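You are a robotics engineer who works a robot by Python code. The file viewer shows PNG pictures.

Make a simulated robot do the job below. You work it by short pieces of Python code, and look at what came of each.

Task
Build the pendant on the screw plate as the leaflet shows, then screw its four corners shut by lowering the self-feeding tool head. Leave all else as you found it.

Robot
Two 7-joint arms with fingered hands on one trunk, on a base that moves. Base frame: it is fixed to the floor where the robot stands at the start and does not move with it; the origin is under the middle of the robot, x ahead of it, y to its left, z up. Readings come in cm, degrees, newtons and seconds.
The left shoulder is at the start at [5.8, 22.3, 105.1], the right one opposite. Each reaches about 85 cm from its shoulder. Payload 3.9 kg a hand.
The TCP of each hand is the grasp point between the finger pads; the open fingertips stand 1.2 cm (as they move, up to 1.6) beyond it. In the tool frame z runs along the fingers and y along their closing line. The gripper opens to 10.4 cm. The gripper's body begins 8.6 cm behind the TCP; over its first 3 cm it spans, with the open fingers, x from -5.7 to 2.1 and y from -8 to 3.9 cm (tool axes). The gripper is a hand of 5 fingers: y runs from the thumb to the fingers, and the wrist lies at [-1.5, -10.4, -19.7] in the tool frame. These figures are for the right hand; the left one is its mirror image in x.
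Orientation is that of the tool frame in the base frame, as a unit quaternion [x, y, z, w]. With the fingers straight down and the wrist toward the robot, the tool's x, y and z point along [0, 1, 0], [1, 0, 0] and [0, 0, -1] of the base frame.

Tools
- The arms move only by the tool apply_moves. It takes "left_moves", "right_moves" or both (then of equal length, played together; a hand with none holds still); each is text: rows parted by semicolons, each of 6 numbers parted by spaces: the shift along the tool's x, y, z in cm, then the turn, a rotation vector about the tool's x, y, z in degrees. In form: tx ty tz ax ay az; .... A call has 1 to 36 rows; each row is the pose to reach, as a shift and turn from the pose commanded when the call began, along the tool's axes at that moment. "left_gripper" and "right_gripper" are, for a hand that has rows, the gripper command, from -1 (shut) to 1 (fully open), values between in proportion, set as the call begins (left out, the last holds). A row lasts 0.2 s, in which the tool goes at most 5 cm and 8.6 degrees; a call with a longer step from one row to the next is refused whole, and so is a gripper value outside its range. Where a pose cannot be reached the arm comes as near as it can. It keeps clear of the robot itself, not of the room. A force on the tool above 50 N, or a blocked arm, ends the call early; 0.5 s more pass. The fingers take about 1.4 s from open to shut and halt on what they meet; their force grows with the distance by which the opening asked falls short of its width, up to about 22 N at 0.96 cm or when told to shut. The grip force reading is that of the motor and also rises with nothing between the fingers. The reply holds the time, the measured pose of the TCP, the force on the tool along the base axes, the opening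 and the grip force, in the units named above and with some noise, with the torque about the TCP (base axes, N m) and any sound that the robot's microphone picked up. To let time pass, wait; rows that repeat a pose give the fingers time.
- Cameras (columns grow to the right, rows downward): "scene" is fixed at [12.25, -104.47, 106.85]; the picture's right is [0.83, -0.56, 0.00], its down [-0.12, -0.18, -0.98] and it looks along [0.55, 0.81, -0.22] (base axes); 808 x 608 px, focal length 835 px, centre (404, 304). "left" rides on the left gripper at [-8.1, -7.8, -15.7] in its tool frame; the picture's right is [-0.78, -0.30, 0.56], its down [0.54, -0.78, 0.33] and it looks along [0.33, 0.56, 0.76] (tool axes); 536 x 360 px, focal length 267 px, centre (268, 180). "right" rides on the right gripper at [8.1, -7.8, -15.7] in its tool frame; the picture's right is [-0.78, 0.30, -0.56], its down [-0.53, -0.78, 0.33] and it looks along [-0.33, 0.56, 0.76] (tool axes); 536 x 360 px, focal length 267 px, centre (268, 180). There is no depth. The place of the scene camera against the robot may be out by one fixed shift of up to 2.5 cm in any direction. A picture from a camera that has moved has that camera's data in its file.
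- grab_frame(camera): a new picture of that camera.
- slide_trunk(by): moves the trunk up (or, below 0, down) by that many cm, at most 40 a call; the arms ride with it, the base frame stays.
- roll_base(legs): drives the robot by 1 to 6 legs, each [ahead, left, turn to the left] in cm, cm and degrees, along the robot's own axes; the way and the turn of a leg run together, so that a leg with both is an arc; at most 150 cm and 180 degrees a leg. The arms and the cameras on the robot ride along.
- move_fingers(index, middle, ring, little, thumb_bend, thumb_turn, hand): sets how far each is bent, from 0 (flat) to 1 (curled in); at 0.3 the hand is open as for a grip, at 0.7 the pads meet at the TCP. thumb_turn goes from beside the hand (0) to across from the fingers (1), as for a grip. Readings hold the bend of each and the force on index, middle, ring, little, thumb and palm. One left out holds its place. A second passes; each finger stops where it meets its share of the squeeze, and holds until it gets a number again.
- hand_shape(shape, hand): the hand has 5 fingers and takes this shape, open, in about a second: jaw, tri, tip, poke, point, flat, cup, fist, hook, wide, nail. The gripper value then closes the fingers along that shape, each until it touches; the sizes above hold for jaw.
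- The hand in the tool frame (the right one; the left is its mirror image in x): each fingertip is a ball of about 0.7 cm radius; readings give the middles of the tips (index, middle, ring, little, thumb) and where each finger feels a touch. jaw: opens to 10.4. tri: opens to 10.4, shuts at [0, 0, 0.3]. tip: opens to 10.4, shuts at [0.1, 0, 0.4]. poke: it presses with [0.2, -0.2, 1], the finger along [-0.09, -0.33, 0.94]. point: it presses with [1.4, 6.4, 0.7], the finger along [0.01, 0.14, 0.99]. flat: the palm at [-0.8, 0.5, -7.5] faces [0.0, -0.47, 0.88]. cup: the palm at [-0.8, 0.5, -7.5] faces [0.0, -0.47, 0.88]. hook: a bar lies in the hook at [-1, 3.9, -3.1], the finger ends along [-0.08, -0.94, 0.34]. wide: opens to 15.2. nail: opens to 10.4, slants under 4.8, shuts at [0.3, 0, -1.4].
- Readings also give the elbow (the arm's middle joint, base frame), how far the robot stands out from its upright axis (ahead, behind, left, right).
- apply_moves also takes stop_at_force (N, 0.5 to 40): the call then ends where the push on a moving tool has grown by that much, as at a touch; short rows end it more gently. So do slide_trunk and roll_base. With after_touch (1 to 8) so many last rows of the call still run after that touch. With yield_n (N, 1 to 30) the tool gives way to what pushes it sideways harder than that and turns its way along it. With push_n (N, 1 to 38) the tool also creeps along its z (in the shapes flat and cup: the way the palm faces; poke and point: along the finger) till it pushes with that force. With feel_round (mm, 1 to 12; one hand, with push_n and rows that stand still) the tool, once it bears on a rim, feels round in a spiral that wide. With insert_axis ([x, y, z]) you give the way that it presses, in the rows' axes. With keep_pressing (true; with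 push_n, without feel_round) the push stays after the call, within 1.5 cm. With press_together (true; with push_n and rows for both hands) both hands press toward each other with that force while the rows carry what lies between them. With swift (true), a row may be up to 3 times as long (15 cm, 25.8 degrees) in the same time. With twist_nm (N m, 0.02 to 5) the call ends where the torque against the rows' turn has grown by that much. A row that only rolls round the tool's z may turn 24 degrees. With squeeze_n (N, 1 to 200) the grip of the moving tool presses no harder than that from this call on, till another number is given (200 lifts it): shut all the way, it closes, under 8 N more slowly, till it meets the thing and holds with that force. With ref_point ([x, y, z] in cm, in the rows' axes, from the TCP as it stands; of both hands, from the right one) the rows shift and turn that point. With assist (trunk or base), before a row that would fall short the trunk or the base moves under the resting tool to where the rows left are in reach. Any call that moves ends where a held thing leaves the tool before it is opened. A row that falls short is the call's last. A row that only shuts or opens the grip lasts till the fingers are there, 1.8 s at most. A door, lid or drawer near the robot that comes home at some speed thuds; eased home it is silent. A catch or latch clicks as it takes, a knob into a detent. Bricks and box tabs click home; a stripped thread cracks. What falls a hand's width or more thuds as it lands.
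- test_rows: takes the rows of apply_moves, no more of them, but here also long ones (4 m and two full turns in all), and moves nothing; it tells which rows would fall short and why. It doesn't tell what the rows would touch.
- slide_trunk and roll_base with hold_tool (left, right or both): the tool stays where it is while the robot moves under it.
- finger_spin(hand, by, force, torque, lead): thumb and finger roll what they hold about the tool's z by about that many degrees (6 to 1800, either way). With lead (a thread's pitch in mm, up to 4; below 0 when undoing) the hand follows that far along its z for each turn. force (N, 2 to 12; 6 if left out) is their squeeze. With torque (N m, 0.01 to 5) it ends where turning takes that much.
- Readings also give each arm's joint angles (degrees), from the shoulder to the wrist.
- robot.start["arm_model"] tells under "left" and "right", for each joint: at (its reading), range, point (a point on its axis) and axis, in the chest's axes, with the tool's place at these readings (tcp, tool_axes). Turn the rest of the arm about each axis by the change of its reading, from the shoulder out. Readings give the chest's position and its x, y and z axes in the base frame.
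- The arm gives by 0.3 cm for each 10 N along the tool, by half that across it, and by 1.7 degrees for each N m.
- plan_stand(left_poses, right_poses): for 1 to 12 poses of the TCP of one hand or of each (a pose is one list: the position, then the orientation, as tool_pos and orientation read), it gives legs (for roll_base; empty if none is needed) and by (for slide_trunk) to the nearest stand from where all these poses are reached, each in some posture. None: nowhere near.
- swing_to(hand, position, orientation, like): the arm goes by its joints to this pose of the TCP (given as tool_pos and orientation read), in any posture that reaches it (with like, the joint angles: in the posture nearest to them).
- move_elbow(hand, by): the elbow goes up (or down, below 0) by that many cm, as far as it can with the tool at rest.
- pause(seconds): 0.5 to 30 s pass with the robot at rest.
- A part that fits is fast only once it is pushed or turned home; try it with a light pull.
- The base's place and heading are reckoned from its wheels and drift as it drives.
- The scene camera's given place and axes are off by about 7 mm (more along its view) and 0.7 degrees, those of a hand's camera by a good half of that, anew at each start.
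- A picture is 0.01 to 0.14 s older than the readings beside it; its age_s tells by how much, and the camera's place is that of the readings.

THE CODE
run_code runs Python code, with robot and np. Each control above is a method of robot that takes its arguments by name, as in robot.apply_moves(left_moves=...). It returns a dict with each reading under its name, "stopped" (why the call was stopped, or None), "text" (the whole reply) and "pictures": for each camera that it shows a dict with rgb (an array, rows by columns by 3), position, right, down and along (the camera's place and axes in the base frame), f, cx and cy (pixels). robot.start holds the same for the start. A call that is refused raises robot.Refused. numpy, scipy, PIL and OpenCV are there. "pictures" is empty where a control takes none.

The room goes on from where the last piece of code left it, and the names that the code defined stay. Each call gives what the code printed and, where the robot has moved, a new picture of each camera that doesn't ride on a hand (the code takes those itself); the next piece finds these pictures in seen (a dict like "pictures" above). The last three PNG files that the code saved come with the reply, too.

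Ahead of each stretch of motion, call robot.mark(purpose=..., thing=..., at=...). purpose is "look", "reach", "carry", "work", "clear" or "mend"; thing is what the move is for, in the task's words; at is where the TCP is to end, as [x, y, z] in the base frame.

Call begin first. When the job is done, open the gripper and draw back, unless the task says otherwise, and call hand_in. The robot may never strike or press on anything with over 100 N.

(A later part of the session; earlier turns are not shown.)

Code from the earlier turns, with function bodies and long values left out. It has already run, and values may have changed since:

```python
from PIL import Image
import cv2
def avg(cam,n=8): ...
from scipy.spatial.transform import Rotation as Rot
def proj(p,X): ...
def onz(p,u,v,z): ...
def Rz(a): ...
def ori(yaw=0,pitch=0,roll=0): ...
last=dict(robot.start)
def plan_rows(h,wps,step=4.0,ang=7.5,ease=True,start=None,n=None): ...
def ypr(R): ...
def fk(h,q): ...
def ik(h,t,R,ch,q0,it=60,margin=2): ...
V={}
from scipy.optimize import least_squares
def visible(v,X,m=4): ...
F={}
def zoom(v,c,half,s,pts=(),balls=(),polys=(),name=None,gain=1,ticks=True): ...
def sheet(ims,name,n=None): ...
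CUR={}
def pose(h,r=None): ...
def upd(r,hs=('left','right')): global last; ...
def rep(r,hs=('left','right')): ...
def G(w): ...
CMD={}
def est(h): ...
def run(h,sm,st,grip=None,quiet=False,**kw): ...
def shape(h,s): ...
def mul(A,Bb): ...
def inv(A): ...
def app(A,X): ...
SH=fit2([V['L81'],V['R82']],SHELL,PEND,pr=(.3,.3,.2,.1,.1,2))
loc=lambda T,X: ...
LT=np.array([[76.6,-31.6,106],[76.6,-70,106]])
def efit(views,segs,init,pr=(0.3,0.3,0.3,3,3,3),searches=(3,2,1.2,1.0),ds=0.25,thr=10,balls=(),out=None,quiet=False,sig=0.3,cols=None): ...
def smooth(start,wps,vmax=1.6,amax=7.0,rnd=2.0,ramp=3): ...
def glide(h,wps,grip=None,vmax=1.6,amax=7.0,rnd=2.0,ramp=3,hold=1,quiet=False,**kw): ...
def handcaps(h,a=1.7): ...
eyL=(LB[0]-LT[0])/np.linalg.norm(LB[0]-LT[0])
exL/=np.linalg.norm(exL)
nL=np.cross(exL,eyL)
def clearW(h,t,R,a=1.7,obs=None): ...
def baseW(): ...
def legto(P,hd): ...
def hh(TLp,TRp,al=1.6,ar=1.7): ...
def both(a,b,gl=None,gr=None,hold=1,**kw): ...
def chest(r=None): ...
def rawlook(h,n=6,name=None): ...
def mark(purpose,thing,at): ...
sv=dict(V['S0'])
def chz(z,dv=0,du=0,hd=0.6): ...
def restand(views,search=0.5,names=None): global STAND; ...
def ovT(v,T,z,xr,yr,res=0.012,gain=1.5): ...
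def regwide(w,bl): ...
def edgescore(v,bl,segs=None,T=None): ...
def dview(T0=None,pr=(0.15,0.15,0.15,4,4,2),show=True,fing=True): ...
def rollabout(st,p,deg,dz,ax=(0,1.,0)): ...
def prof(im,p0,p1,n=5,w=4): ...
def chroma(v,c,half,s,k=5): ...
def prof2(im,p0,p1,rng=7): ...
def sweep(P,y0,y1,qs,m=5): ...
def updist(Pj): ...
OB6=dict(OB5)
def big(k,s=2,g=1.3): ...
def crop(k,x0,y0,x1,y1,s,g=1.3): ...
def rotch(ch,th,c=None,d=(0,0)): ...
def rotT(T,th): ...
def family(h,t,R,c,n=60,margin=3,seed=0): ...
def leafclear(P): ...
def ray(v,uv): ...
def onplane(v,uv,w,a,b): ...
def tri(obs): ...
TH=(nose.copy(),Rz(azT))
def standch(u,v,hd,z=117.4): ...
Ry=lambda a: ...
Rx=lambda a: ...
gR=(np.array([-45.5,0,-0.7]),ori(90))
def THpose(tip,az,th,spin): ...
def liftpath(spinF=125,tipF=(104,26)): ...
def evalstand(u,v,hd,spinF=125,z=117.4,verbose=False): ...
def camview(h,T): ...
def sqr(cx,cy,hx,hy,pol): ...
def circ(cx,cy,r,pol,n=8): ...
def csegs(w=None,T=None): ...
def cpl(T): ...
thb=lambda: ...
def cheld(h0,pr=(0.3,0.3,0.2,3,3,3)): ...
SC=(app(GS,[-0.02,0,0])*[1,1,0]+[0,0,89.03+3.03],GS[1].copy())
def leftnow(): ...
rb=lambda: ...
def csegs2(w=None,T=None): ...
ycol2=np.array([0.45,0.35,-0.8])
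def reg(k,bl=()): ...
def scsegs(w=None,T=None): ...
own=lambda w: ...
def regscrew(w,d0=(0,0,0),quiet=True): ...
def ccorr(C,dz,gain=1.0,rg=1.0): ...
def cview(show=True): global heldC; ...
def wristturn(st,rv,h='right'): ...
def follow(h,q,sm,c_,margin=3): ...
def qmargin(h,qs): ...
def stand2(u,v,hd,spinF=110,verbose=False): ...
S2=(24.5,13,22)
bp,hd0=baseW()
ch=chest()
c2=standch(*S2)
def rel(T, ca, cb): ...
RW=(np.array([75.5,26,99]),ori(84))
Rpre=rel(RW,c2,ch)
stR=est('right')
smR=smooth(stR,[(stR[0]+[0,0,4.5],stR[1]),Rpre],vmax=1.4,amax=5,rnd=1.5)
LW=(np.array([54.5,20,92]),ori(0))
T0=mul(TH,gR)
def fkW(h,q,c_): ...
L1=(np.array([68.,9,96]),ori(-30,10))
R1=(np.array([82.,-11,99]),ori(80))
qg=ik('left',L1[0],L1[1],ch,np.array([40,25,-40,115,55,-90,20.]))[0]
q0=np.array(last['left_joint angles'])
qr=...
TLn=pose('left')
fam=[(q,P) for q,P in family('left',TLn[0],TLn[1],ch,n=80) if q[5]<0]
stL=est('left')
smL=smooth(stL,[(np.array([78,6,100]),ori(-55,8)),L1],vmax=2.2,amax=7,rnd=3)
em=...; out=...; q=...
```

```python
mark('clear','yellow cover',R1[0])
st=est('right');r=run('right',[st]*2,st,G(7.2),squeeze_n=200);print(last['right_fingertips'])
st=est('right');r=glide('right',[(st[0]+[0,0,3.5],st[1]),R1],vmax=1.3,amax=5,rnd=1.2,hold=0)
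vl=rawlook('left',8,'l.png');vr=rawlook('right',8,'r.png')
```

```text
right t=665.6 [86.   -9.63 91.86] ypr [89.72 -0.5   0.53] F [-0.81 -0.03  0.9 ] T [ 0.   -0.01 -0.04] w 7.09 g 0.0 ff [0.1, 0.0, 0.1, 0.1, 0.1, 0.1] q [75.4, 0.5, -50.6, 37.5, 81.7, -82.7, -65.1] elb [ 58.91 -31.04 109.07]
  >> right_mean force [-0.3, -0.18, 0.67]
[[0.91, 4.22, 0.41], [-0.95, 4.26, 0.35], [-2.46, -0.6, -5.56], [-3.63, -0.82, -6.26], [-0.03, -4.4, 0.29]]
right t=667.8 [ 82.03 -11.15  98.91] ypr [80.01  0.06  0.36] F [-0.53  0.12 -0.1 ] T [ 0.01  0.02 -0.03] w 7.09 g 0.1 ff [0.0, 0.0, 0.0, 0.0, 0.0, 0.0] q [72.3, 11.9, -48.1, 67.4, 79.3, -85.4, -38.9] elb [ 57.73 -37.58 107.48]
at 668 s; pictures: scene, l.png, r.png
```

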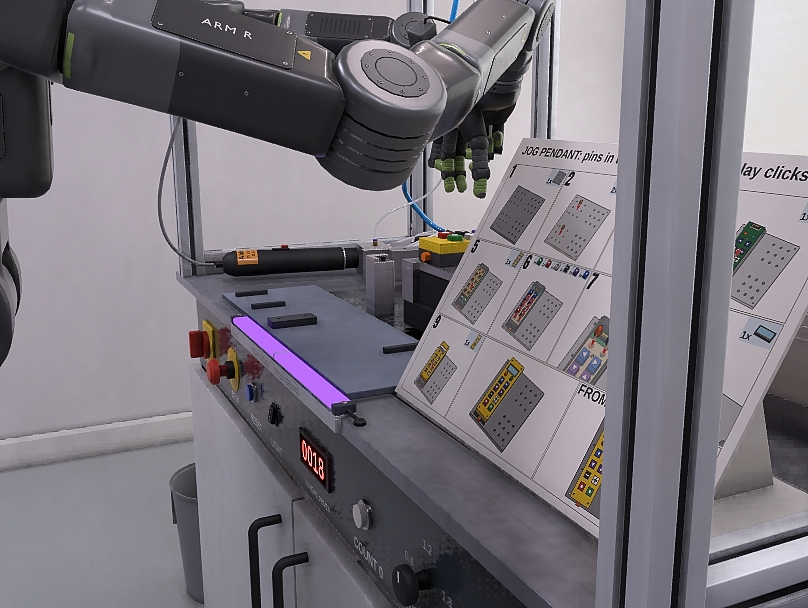

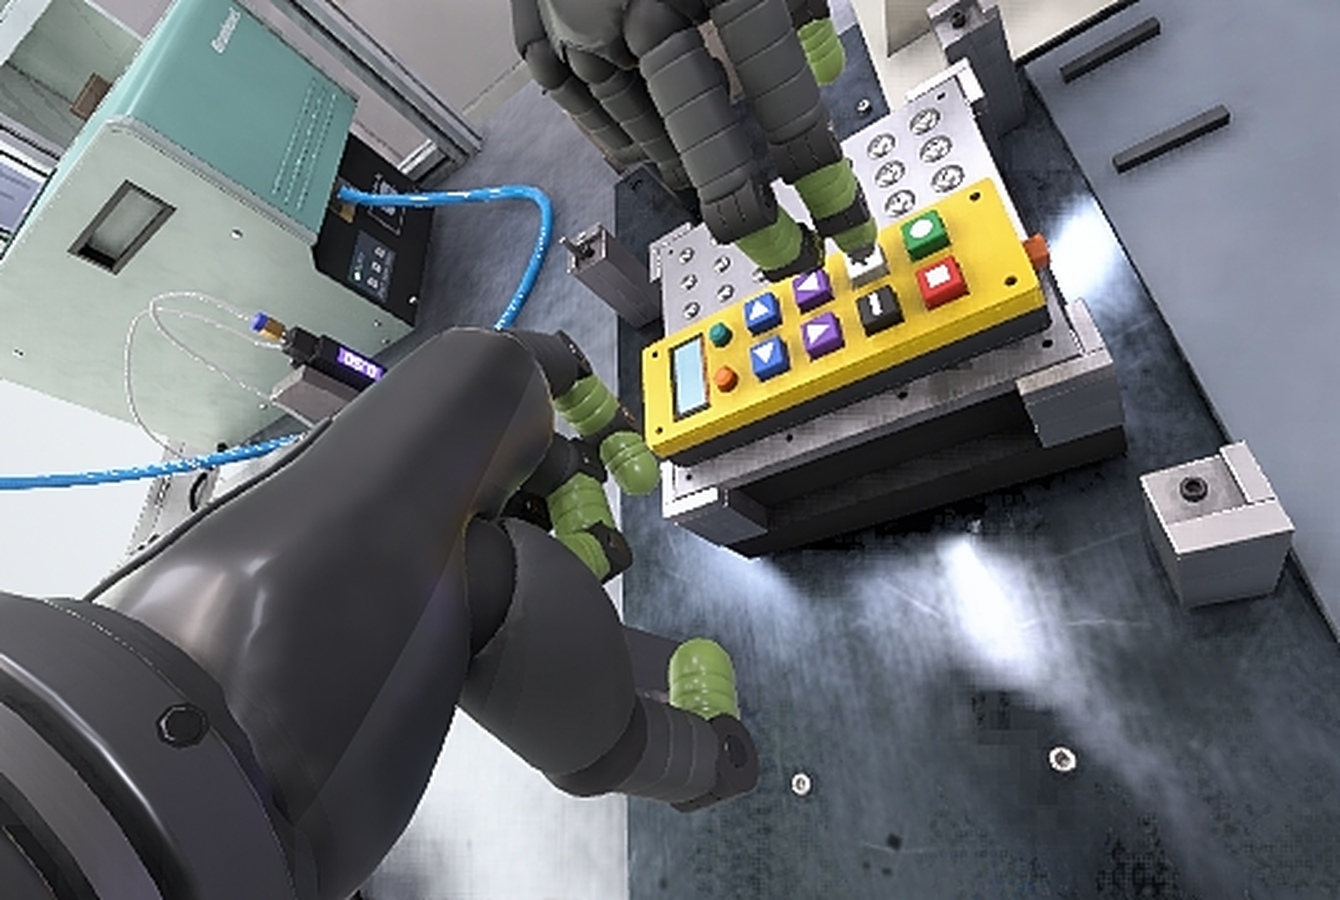

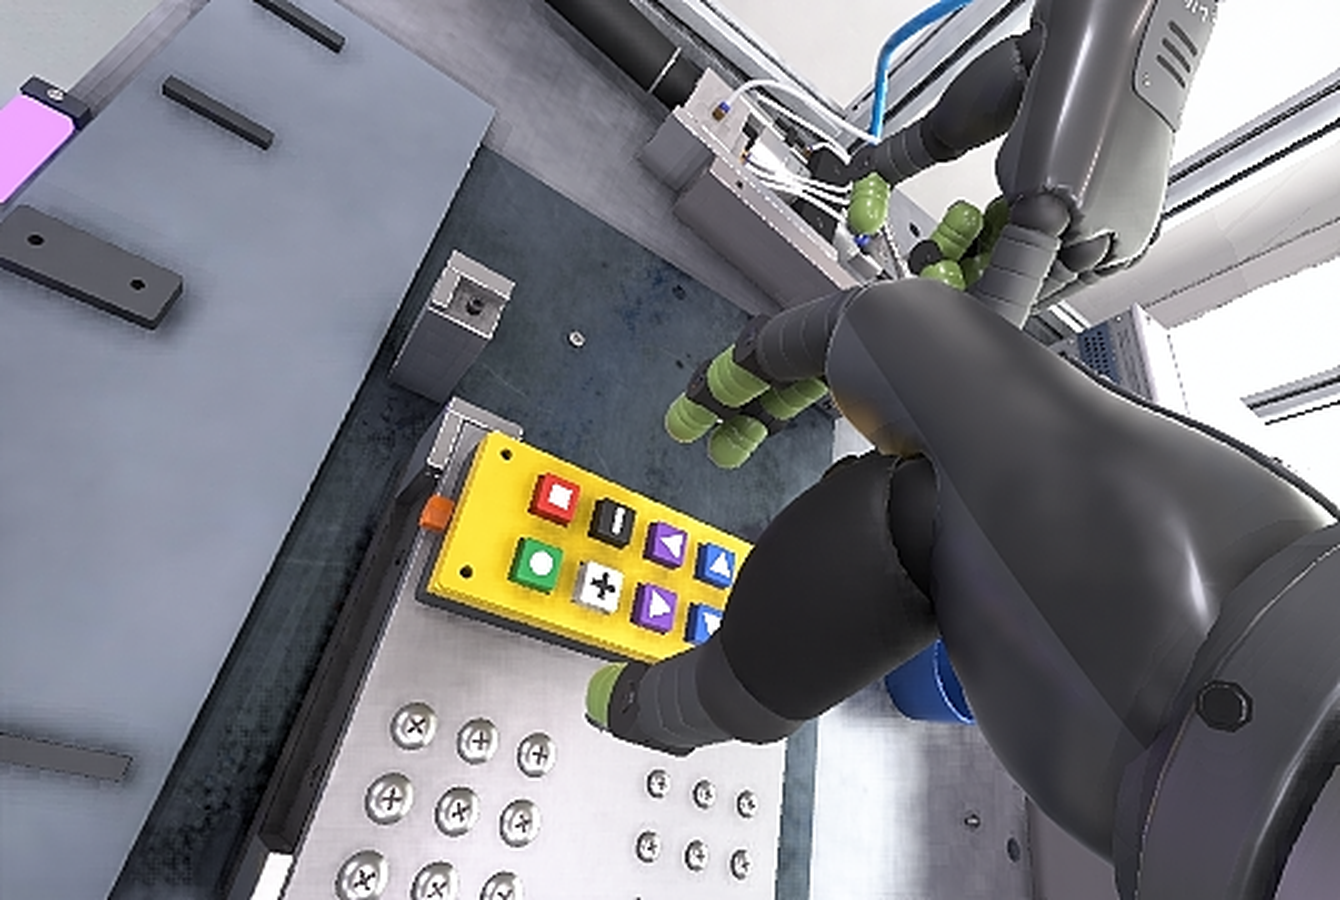

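```python
cand=[]
for k,v in V.items():
    if k[0]=='S': continue
    P_=[LT[0]+exL*x_+eyL*y_ for x_ in (3,10,17,24,31,36) for y_ in (3,14,26)]
    w=dict(v);w['nomask']=False
    n=sum(visible(w,X,2) for X in P_)
    if n>=4 and abs((v['position']-LT[0])@nL)>5: cand.append((n,k,round(float(np.linalg.norm(v['position']-P_[8])))))
print(sorted(cand,reverse=True)[:12])
def lview(v,xr=(0,38),yr=(0,29),res=0.035):
    xs=np.arange(*xr,res);ys=np.arange(*yr,res);X,Y=np.meshgrid(xs,ys)
    uv=proj(v,LT[0]+X[...,None]*exL+Y[...,None]*eyL).astype(np.float32)-0.5;return cv2.remap(v['rgb'],uv[...,0],uv[...,1],cv2.INTER_CUBIC)
best=[k for n,k,d in sorted(cand,reverse=True)[:2]]
sheet([lview(V[k],res=0.045) for k in best],'z.png')
wl=leftnow();Cf=efit([wl],csegs2,SC,pr=(0.2,0.2,0.1,0.5,0.5,1),ds=0.2,searches=(2,1.5,1),cols=ycol2);print(loc(SH,Cf[0]),Rot.from_matrix(SH[1].T@Cf[1]).as_rotvec(degrees=True))
Image.fromarray(ovT(wl,SC,0.4,(-10,10),(-4,4),res=0.025)).save('z2.png')
```

```text
[(14, 'R2', 31), (11, 'R139', 57), (10, 'R138', 58), (7, 'R82', 52), (7, 'R80', 51), (7, 'R78', 51), (7, 'R76', 51), (7, 'R74', 51), (7, 'R71', 51), (7, 'R68', 52), (7, 'R6', 52), (7, 'R5', 52)]
efit d [ 0.03  0.07  0.08 -0.    0.1   0.02] [(274, 0.19)]
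[0.07 0.11 3.11] [-0.    0.1  -0.09]
at 668 s; pictures: z.png, z2.png
```

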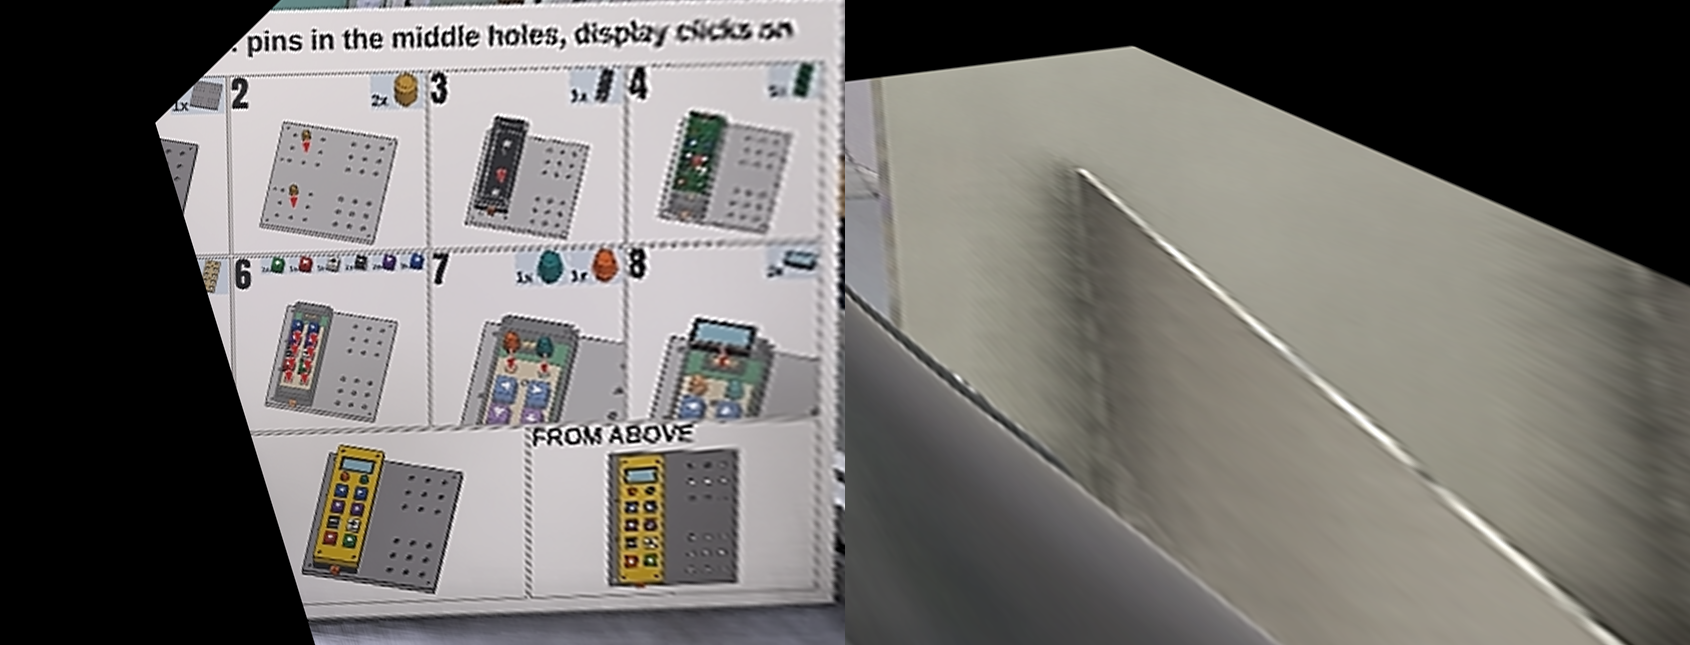

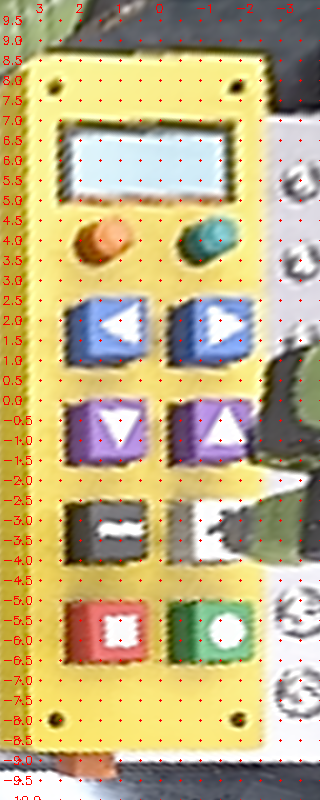

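```python
mark('clear','left hand, making room for the tool head',L1[0])
r=upd(robot.move_elbow(hand='left',by=-15.3),('left',));rep(r,('left',));CMD.pop('left',None)
stL=est('left');smL=smooth(stL,[(np.array([78,6,100]),ori(-55,8)),L1],vmax=2.4,amax=7,rnd=3)
q1,em,out=follow('left',np.array(last['left_joint angles']),smL,chest());print(em,np.round(q1),np.round(out[-1][1][3]),min(updist(P_) for q_,P_ in out),[hh(s_,pose('right'),2.8,4.3)[0] for s_ in smL])
```

```text
left t=670.1 [88.79  2.95 98.94] ypr [-75.6    3.66  -0.17] F [ 0.62 -0.1   0.4 ] T [ 0.04 -0.    0.  ] w 4.7 g 0.1 ff [0.1, 0.0, 0.0, 0.0, 0.0, 0.0] q [66.3, 13.5, -17.7, 58.9, 61.0, -96.5, -51.9] elb [ 59.51  19.7  104.79]
0.018115570686435597 [  19.   24.   -2.  137.   40. -100.    5.] [42. 27. 89.] 15.516049473723898 [7.24, 6.83, 6.62, 6.93, 7.72, 8.87, 10.17, 11.65, 13.3, 15.09, 16.34, 16.98]
at 670 s; pictures: scene
```

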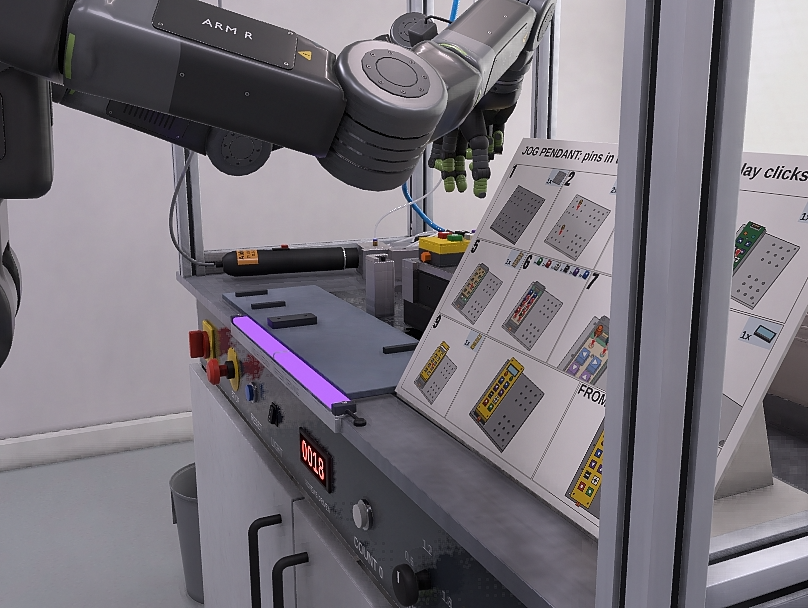

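```python
r=run('left',smL,stL)
vl=rawlook('left',8,'l.png')
leg=legto(S2[:2],S2[2]);print(leg)
mark('reach','tool head',[79,35.6,82])
r=upd(robot.roll_base(legs=[leg],hold_tool='both'));rep(r);CMD.clear();print(baseW())
vl=rawlook('left',8,'z.png');vr=rawlook('right',8,'r.png')
```

```text
left t=673.1 [68.08  8.92 95.88] ypr [-30.25  10.     0.21] F [ 0.25 -0.26 -0.8 ] T [0.01 0.03 0.  ] w 4.7 g 0.1 ff [0.1, 0.1, 0.0, 0.0, 0.0, 0.0] q [18.9, 23.6, -1.1, 137.2, 39.3, -99.5, 3.6] elb [40.9  26.62 89.08]
[1.7, 20.97, 25.4]
left t=677.8 [68.02  9.48 95.79] ypr [-30.11   9.85   0.4 ] F [-0.36 -0.26  0.5 ] T [ 0.02 -0.03  0.  ] w 4.7 g 0.0 ff [0.0, 0.1, 0.0, 0.0, 0.1, 0.0] q [37.6, -10.3, -45.9, 109.7, 16.0, -92.7, 10.7] elb [40.54 32.47 92.11]
right t=677.8 [ 81.91 -10.71  98.69] ypr [80.36  0.21  0.15] F [ 1.14  0.49 -0.2 ] T [-0.01  0.01  0.02] w 7.09 g 0.1 ff [0.1, 0.1, 0.1, 0.0, 0.0, 0.0] q [47.6, 65.2, -25.5, 88.2, 99.3, -86.3, -47.3] elb [ 55.25 -33.27 108.55]
  >> cut short leg 1
(array([25.08, 10.93]), 19.5)
at 678 s; pictures: scene, l.png, z.png, r.png
```

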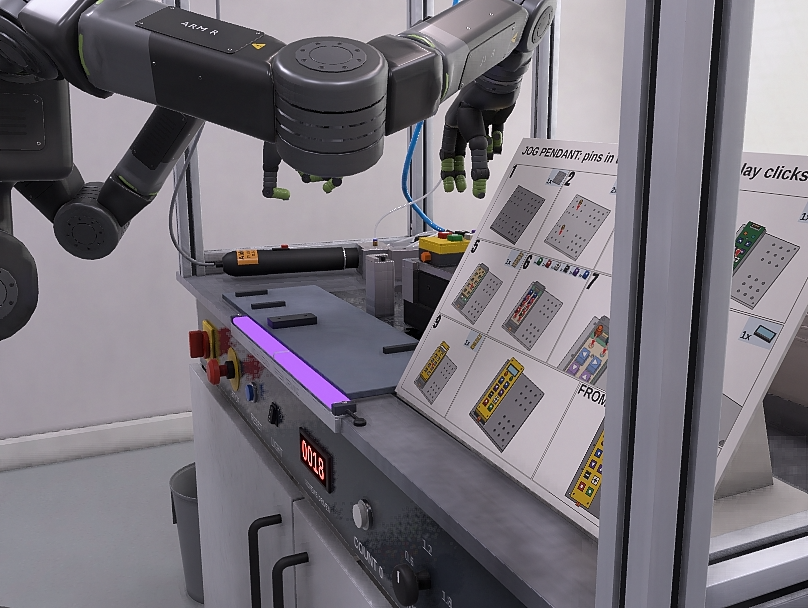

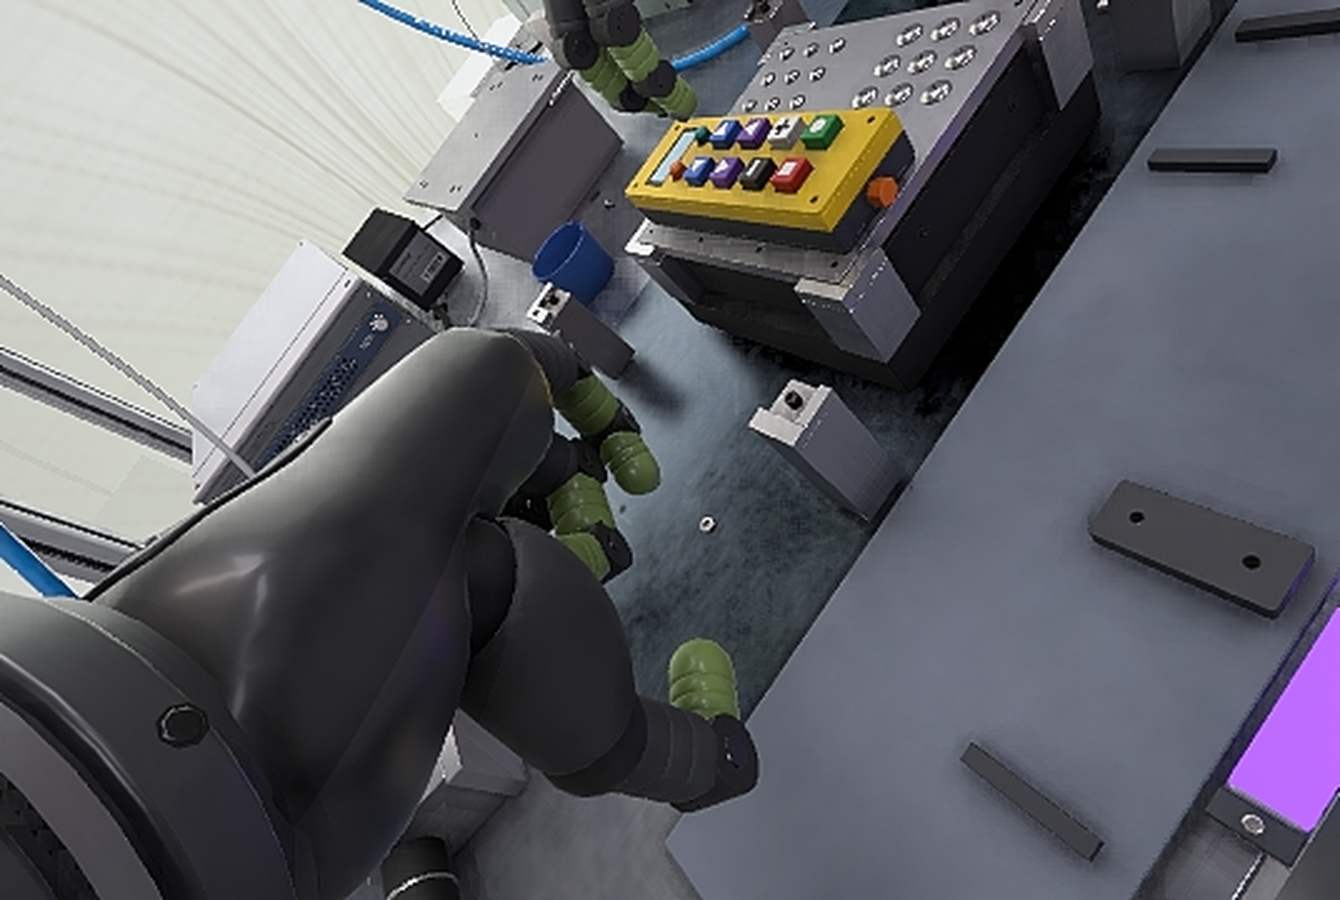

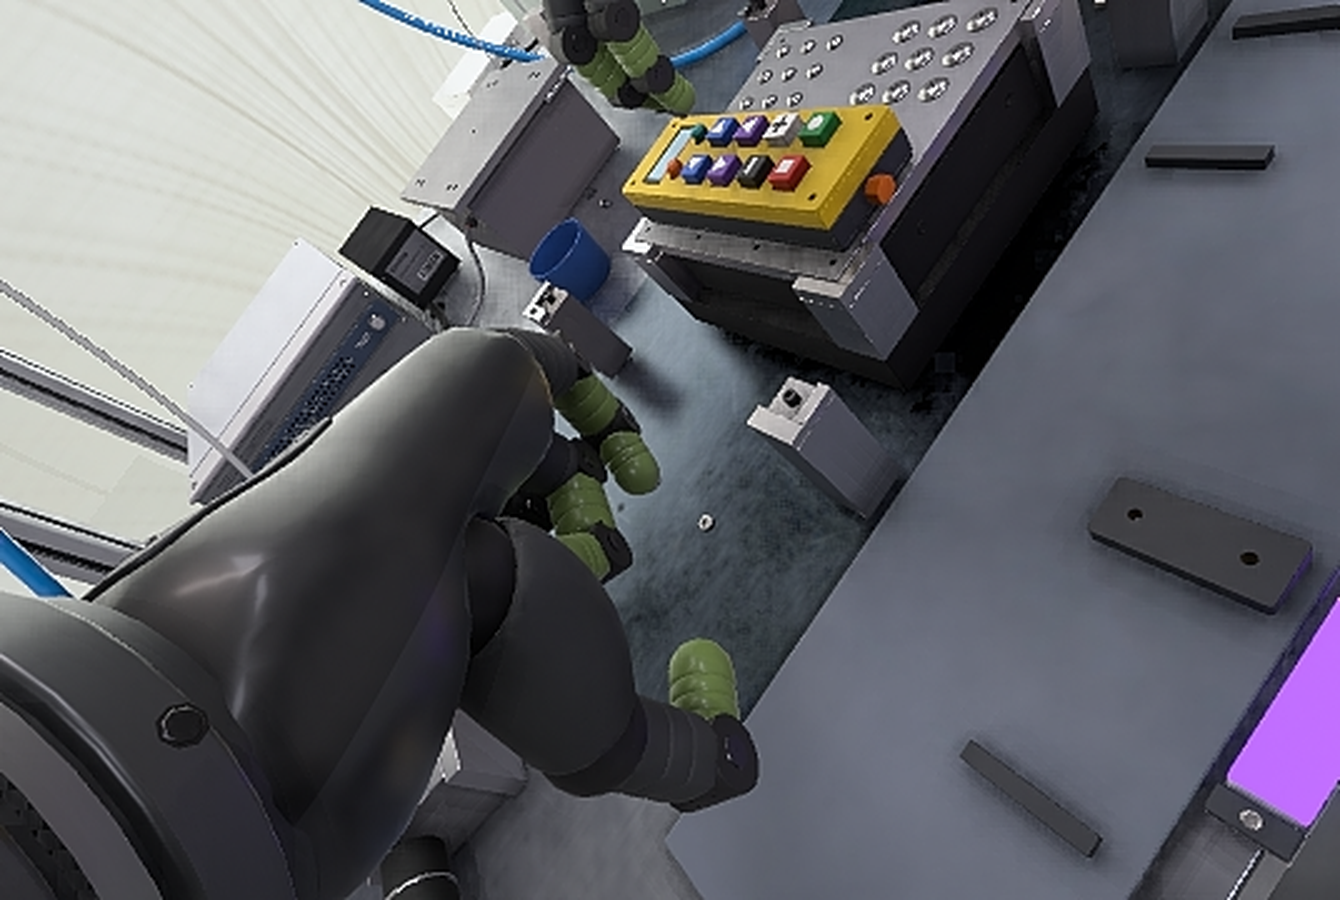

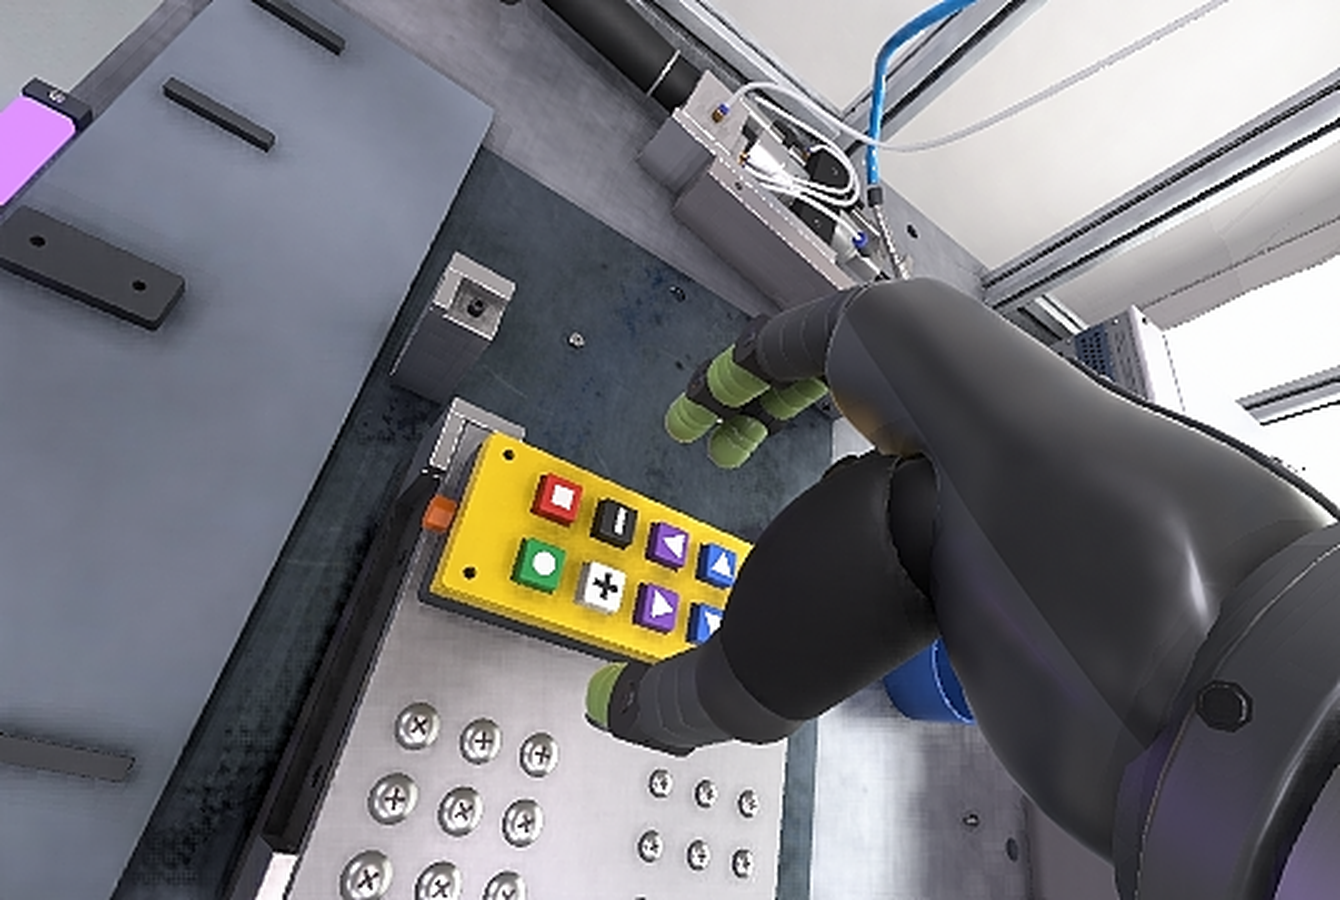

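```python
print(r['text'][:700]);print(r.get('cut short'))
for k in ('y1','y2','y3','y4','y5','y6','sh0','sh1','sh2','sh3'): F[k]['gone']=True
for i,(a_,b_) in enumerate(((-8,-2.3),(-8,2.3),(8,2.3),(8,-2.3))): F['c%d'%i]=dict(F['sh0']);F['c%d'%i].pop('gone');F['c%d'%i]['X']=app(SH,[a_+0.02,b_+0.04,3.04])
restand([vl,vr],search=0.9);ch=chest();print(ch[0],CUR['left'][0],CUR['right'][0])
print(stand2(25.1,10.6,19.5))
```

```text
time: 677.8
left_tool_pos: [68.05, -1.49, 95.79]
left_orientation: [0.899, 0.428, 0.04, 0.076]
left_contact_force: [-0.4, -0.2, 0.5]
left_ft_torque: [0.02, -0.03, 0.0]
left_grip_width: 4.7
left_grasp_force: 0.0
left_shape: nail
left_bend: [0.6, 0.93, 0.95, 0.97, 0.39, 1.0]
left_finger forces: [0.0, 0.1, 0.0, 0.0, 0.1, 0.0]
left_fingertips: [[-0.06, 3.1, -1.42], [0.93, -0.35, -4.72], [2.46, -0.68, -5.45], [3.59, -0.8, -6.2], [-0.08, -3.07, -1.42]]
left_joint angles: [37.6, -10.3, -45.9, 109.7, 16.0, -92.7, 10.7]
left_elbow: [45.21, 25.57, 92.11]
right_tool_pos: [78.61, -23.6, 98.69]
right_orientation: [0.162, 0.987, 0.002, -0.001]
right_contact_force: [1.2, 0.3, -0.2]
right_ft_torque: [-0.01,
leg 1
[ 0.3  -0.42 -0.26] [('lpa', 0.6), ('lpc', 0.6), ('lpd', 0.3), ('lw2', 0.9), ('lpe', 0.6), ('lpf', 0.7), ('lhA', 1.7), ('lhB', 2.1), ('lc0', 0.4), ('lc1', 0.6), ('lc3', 4.9), ('rpa', 7.4), ('rw2', 0.2), ('rpe', 1.9), ('rpf', 3.9), ('rhA', 0.4), ('rhB', 0.3), ('rc0', 0.4), ('rc1', 0.1), ('rc3', 3.3)]
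[ 23.87   9.98 117.44] [67.73  9.06 95.97] [ 81.93 -11.21  98.88]
(np.float64(0.0), array([ 59.,   2., -52.,  54.,  58., -61., -25.]), array([ 61.,   0., 100.]), np.float64(0.0), array([83., 13., 95., 18., 78.,  3., 85.]), array([  70.,   20.,   26.,  126.,   32., -110.,   83.]))
at 678 s; pictures: none, as the robot has not moved
```

```python
T0=mul(TH,gR);print(T0[0],ypr(T0[1]))
stL=est('left');stR=est('right');LW=(np.array([53.,24,92]),ori(14))
smL=smooth(stL,[(np.array([57,16,94]),ori(-8,3)),LW],vmax=2.4,amax=7,rnd=3)
smR=smooth(stR,[(np.array([80,5,100]),ori(80)),(np.array([78.3,27,97]),ori(80)),(np.array([78.6,34,91]),T0[1])],vmax=2.8,amax=7,rnd=3,ramp=4)
ql,el,ol=follow('left',np.array(last['left_joint angles']),smL,ch);qr,er,orr=follow('right',np.array(last['right_joint angles']),smR,ch)
print(len(smL),len(smR),el,np.round(ql),np.round(ol[-1][1][3]),min(updist(P) for _,P in ol),er,np.round(qr),np.round(orr[-1][1][3]))
def armpts(P,rad=(6.5,5,4.6)):
    s=np.linspace(0,1,10)[:,None];return np.r_[np.c_[P[1]*(1-s)+P[3]*s,np.full(10,rad[0])],np.c_[P[3]*(1-s)+P[5]*s,rad[0]+(rad[2]-rad[0])*s]]
def allpts(h,T,P,a=2.8):
    C,N=handcaps(h,a);return np.r_[np.c_[C[:,:3]@T[1].T+T[0],C[:,3]],armpts(P)]
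def mind(A,B_): return round(float((np.linalg.norm(A[:,None,:3]-B_[None,:,:3],axis=-1)-A[:,3:]-B_[None,:,3]).min()),1)
print([mind(allpts('left',smL[min(i,len(smL)-1)],ol[min(i,len(ol)-1)][1]),allpts('right',smR[i],orr[i][1],4.2)) for i in range(len(smR))])
q,e,P=ik('right',T0[0],T0[1],ch,qr);print(np.round(q),e,np.round(P[3]),mind(allpts('left',LW,ol[-1][1]),allpts('right',T0,P,3)))
print([min(leafclear(P)) for _,P in orr][:8])
```

```text
[79.08 35.57 81.85] [79.86 -0.    0.  ]
12 21 0.01742800162485226 [  69.   24.  -85.  141.   35. -112.   97.] [ 43.  53. 105.] 12.246614540219355 0.009242407124687222 [ 66.   7. -54.  66.  62. -70. -16.] [ 64.  -2. 104.]
[17.2, 17.6, 17.1, 16.5, 16.0, 15.7, 15.7, 16.4, 17.3, 18.2, 18.7, 18.7, 18.0, 17.3, 16.2, 15.0, 13.8, 12.8, 12.3, 12.1, 11.8]
[ 61.   2. -56.  53.  61. -59. -25.] 0.0009058904794707885 [ 62.  -0. 101.] 9.9
[11.4, 11.8, 12.4, 13.2, 13.9, 14.3, 14.3, 14.2]
at 678 s; pictures: none, as the robot has not moved
```

```python
LW=(np.array([55.5,21.5,89]),ori(8))
mark('reach','tool head',T0[0])
r=shape('right','jaw')
stL=est('left');stR=est('right')
smL=smooth(stL,[(np.array([59,16,92.5]),ori(-8,3)),LW],vmax=2.0,amax=6,rnd=3)
smR=smooth(stR,[(np.array([80,5,100]),ori(80)),(np.array([78.3,27,97]),ori(80)),(np.array([78.6,34,91]),T0[1])],vmax=2.8,amax=7,rnd=3,ramp=4)
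ql,el,ol=follow('left',np.array(last['left_joint angles']),smL,ch);print(el,np.round(ql),np.round(ol[-1][1][3]))
assert el<0.3
r=both(smL,smR,gr=G(6.6),hold=1)
print(last['right_fingertips'])
vl=rawlook('left',8,'l.png');vr=rawlook('right',8,'r.png')
```

```text
[[0.68, 5.55, 0.45], [-1.1, 5.9, 0.32], [-2.76, 4.98, 0.21], [-4.47, 4.85, -1.39], [0.0, -5.88, 0.23]] 9.71
0.01153977247691988 [  14.   -3.  -45.  134.  -15. -112.   26.] [29. 32. 86.]
left t=684.2 [55.53 21.68 88.9 ] ypr [7.97 0.16 0.16] F [ 0.13 -0.18  0.1 ] T [0.   0.   0.01] w 4.7 g 0.0 ff [0.0, 0.0, 0.1, 0.0, 0.1, 0.0] q [42.3, 16.8, -67.6, 134.0, 12.9, -112.9, 65.4] elb [36.94 47.19 93.4 ]
right t=684.2 [78.59 34.18 91.08] ypr [79.83 -0.07 -0.25] F [ 0.77  0.23 -0.2 ] T [-0.02 -0.02  0.02] w 6.82 g 0.0 ff [0.0, 0.1, 0.0, 0.1, 0.1, 0.0] q [65.9, 7.3, -53.3, 66.6, 61.2, -70.2, -16.1] elb [ 63.38  -1.85 103.85]
[[0.62, 3.92, 0.5], [-0.98, 3.99, 0.45], [-2.77, 4.04, -0.01], [-4.32, 4.35, -1.31], [0.01, -4.16, 0.27]]
at 684 s; pictures: scene, l.png, r.png
```

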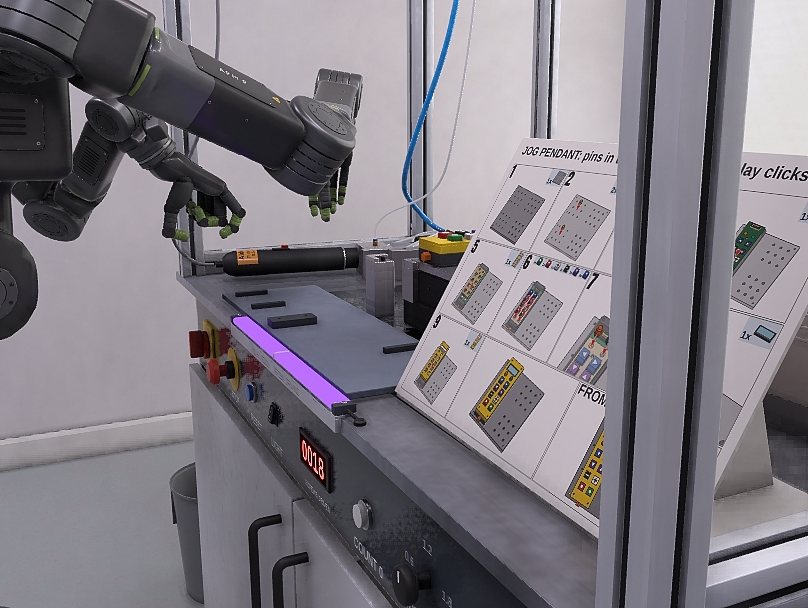

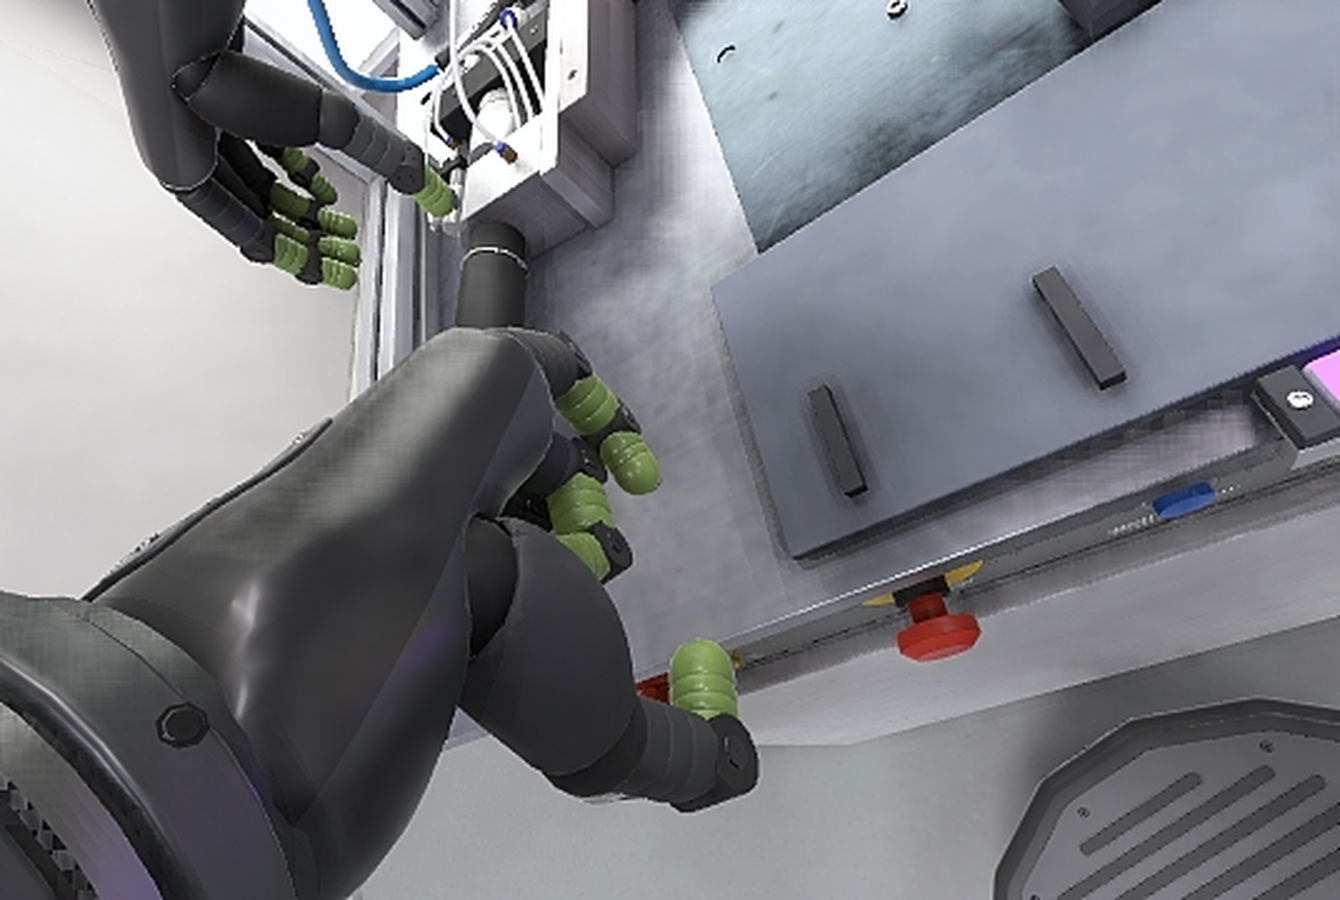

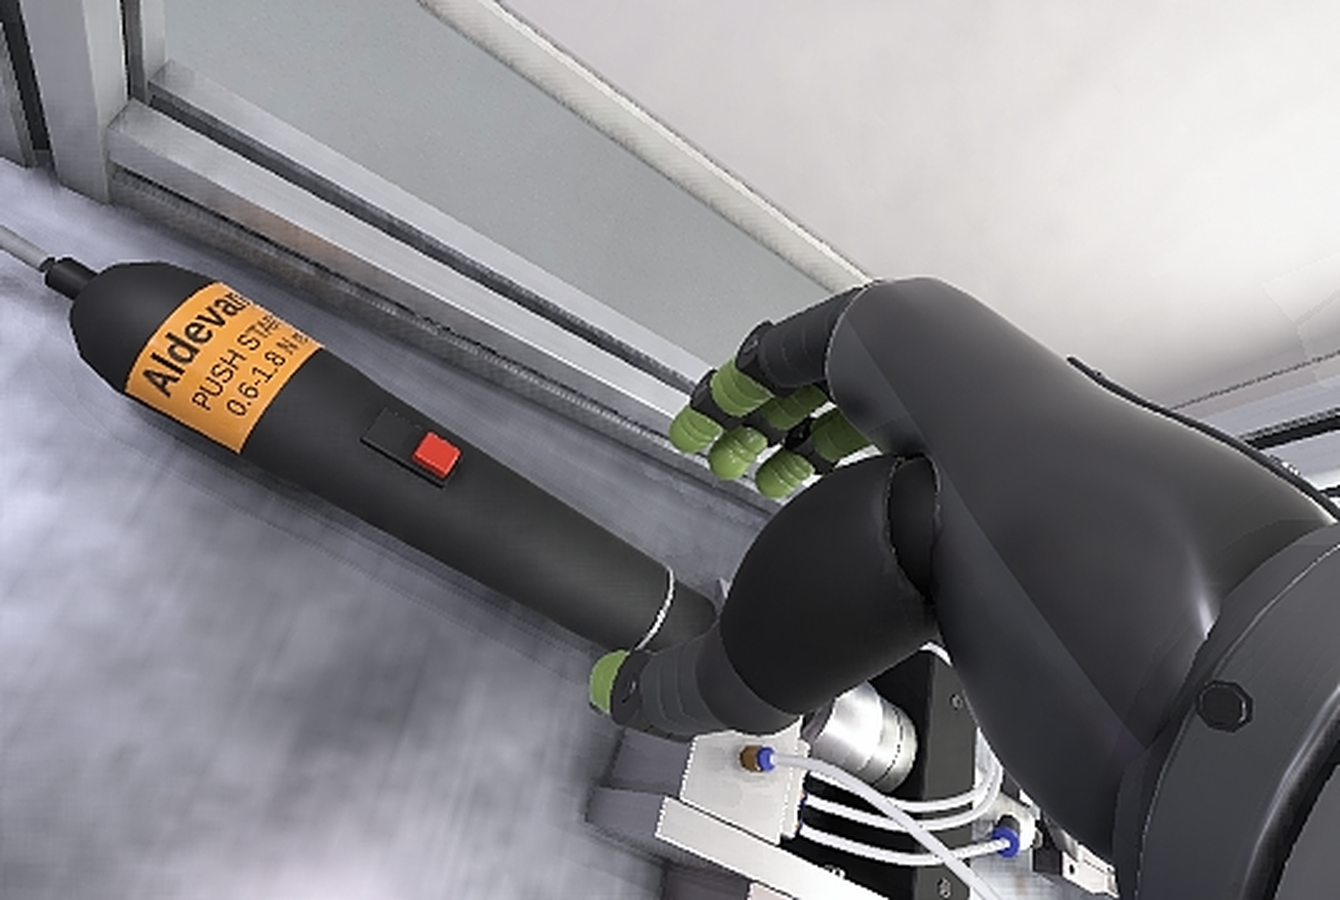

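```python
sv['rgb']=avg('scene',8)['rgb']
def silh(v,T,x0,x1,r,n=2):
    out=[]
    for sgn in (1,-1):
        pts=[]
        for x in np.linspace(x0,x1,n):
            c=app(T,[x,0,0]);a=T[1][:,0];d=v['position']-c;d-=a*(d@a);L=np.linalg.norm(d);d/=L;e=np.cross(a,d);s=r/L
            pts.append(c+r*(s*d+sgn*np.sqrt(1-s*s)*e))
        out.append(np.array(pts))
    return out
def ringp(T,x,r): return app(T,[[x,r*np.cos(t),r*np.sin(t)] for t in np.linspace(0,6.283,24)])
def edgeobs(v,T,xs,r,search=4):
    im=cv2.GaussianBlur(v['rgb'].astype(np.float32).mean(2),(0,0),0.5);ob=[]
    for x in xs:
        S=silh(v,T,x,x+0.1,r);c=proj(v,app(T,[x,0,0]))
        for k,s in enumerate(S):
            u=proj(v,s[0]);e=proj(v,s[1])-u;e/=np.linalg.norm(e);nn=np.array([e[1],-e[0]]);nn*=np.sign(nn@(u-c))
            ks=np.arange(-search,search+0.01,0.25);pts=u+ks[:,None]*nn-0.5;pf=cv2.remap(im,pts[None,:,0].astype(np.float32),pts[None,:,1].astype(np.float32),cv2.INTER_CUBIC)[0]
            g=pf[4:]-pf[:-4];i=g.argmax()
            if g[i]>10: ob.append((v,x,k,u+ks[2:-2][i]*nn,nn))
    return ob
T=TH;r_=2.1
for it in range(3):
    ob=edgeobs(vr,T,np.r_[-60,-59.5,np.arange(-54.5,-44,0.7)],r_,6-2*it)+edgeobs(vl,T,np.arange(-47,-43,0.7),r_,4-it)+edgeobs(sv,T,np.r_[-60,np.arange(-50,-43,1.)],r_,3-it*0.5)
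    mk=lambda d:(TH[0]+TH[1]@[0,d[0],d[1]]+ (TH[1]@[-50,0,0]-TH[1]@Rz(d[2])@Ry(d[3])@[-50,0,0]),TH[1]@Rz(d[2])@Ry(d[3]))
    def res(d): return np.r_[[(proj(v,silh(v,mk(d),x,x+0.1,d[4])[k][0])-u)@nn*(0.4 if v is sv else 1) for v,x,k,u,nn in ob],d[2]/0.5,d[3]/0.3]
    s=least_squares(res,[0,0,0,0,2.1],loss='soft_l1',f_scale=0.4);T=mk(s.x);r_=s.x[4];print(np.round(s.x,2),len(ob),np.round(np.median(np.abs(s.fun)),2))
THm=T
print('fit',loc(THm,tri([(vr,(748/2.5,759/2.5)),(vl,(510/2.5,157/2.5))])[0]),'sidecorner',loc(THm,tri([(vr,(657/2.5,833/2.5)),(vl,(555/2.5,167/2.5))])[0]))
pl=lambda v:silh(v,THm,-60.5,-42,r_)+[ringp(THm,-42.2,r_)]
sheet([zoom(vr,(170,190),160,2,polys=pl(vr)),zoom(vl,(200,80),80,4,polys=pl(vl)),zoom(sv,(290,260),80,4,polys=pl(sv))],'z.png')
for uv in ((118,131),(400,282),(640,415)): print('rail top edge',onz(vr,uv[0]/2.5,uv[1]/2.5,83))
for uv in ((118,200),(400,355),(640,475)): print('rail foot',onz(vr,uv[0]/2.5,uv[1]/2.5,80))
```

```text
[-0.4   0.16 -0.11  0.05  2.08] 62 0.26
[-0.4   0.14  0.36  0.01  2.08] 60 0.19
[-0.4   0.14  0.36  0.    2.08] 59 0.23
fit [-37.1   -4.18   3.02] sidecorner [-39.68  -7.49   2.49]
Traceback (most recent call last):
  File "code437", line 32, in <module>
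    for uv in ((118,131),(400,282),(640,415)): print('rail top edge',onz(vr,uv[0]/2.5,uv[1]/2.5,83))
                                                                     ~~~^^^^^^^^^^^^^^^^^^^^^^^^^^^
  File "code4", line 18, in onz
    o,d=ray(p,u,v);return o+d*(z-o[2])/d[2]
        ~~~^^^^^^^
TypeError: ray() takes 2 positional arguments but 3 were given
at 684 s; pictures: z.png
```

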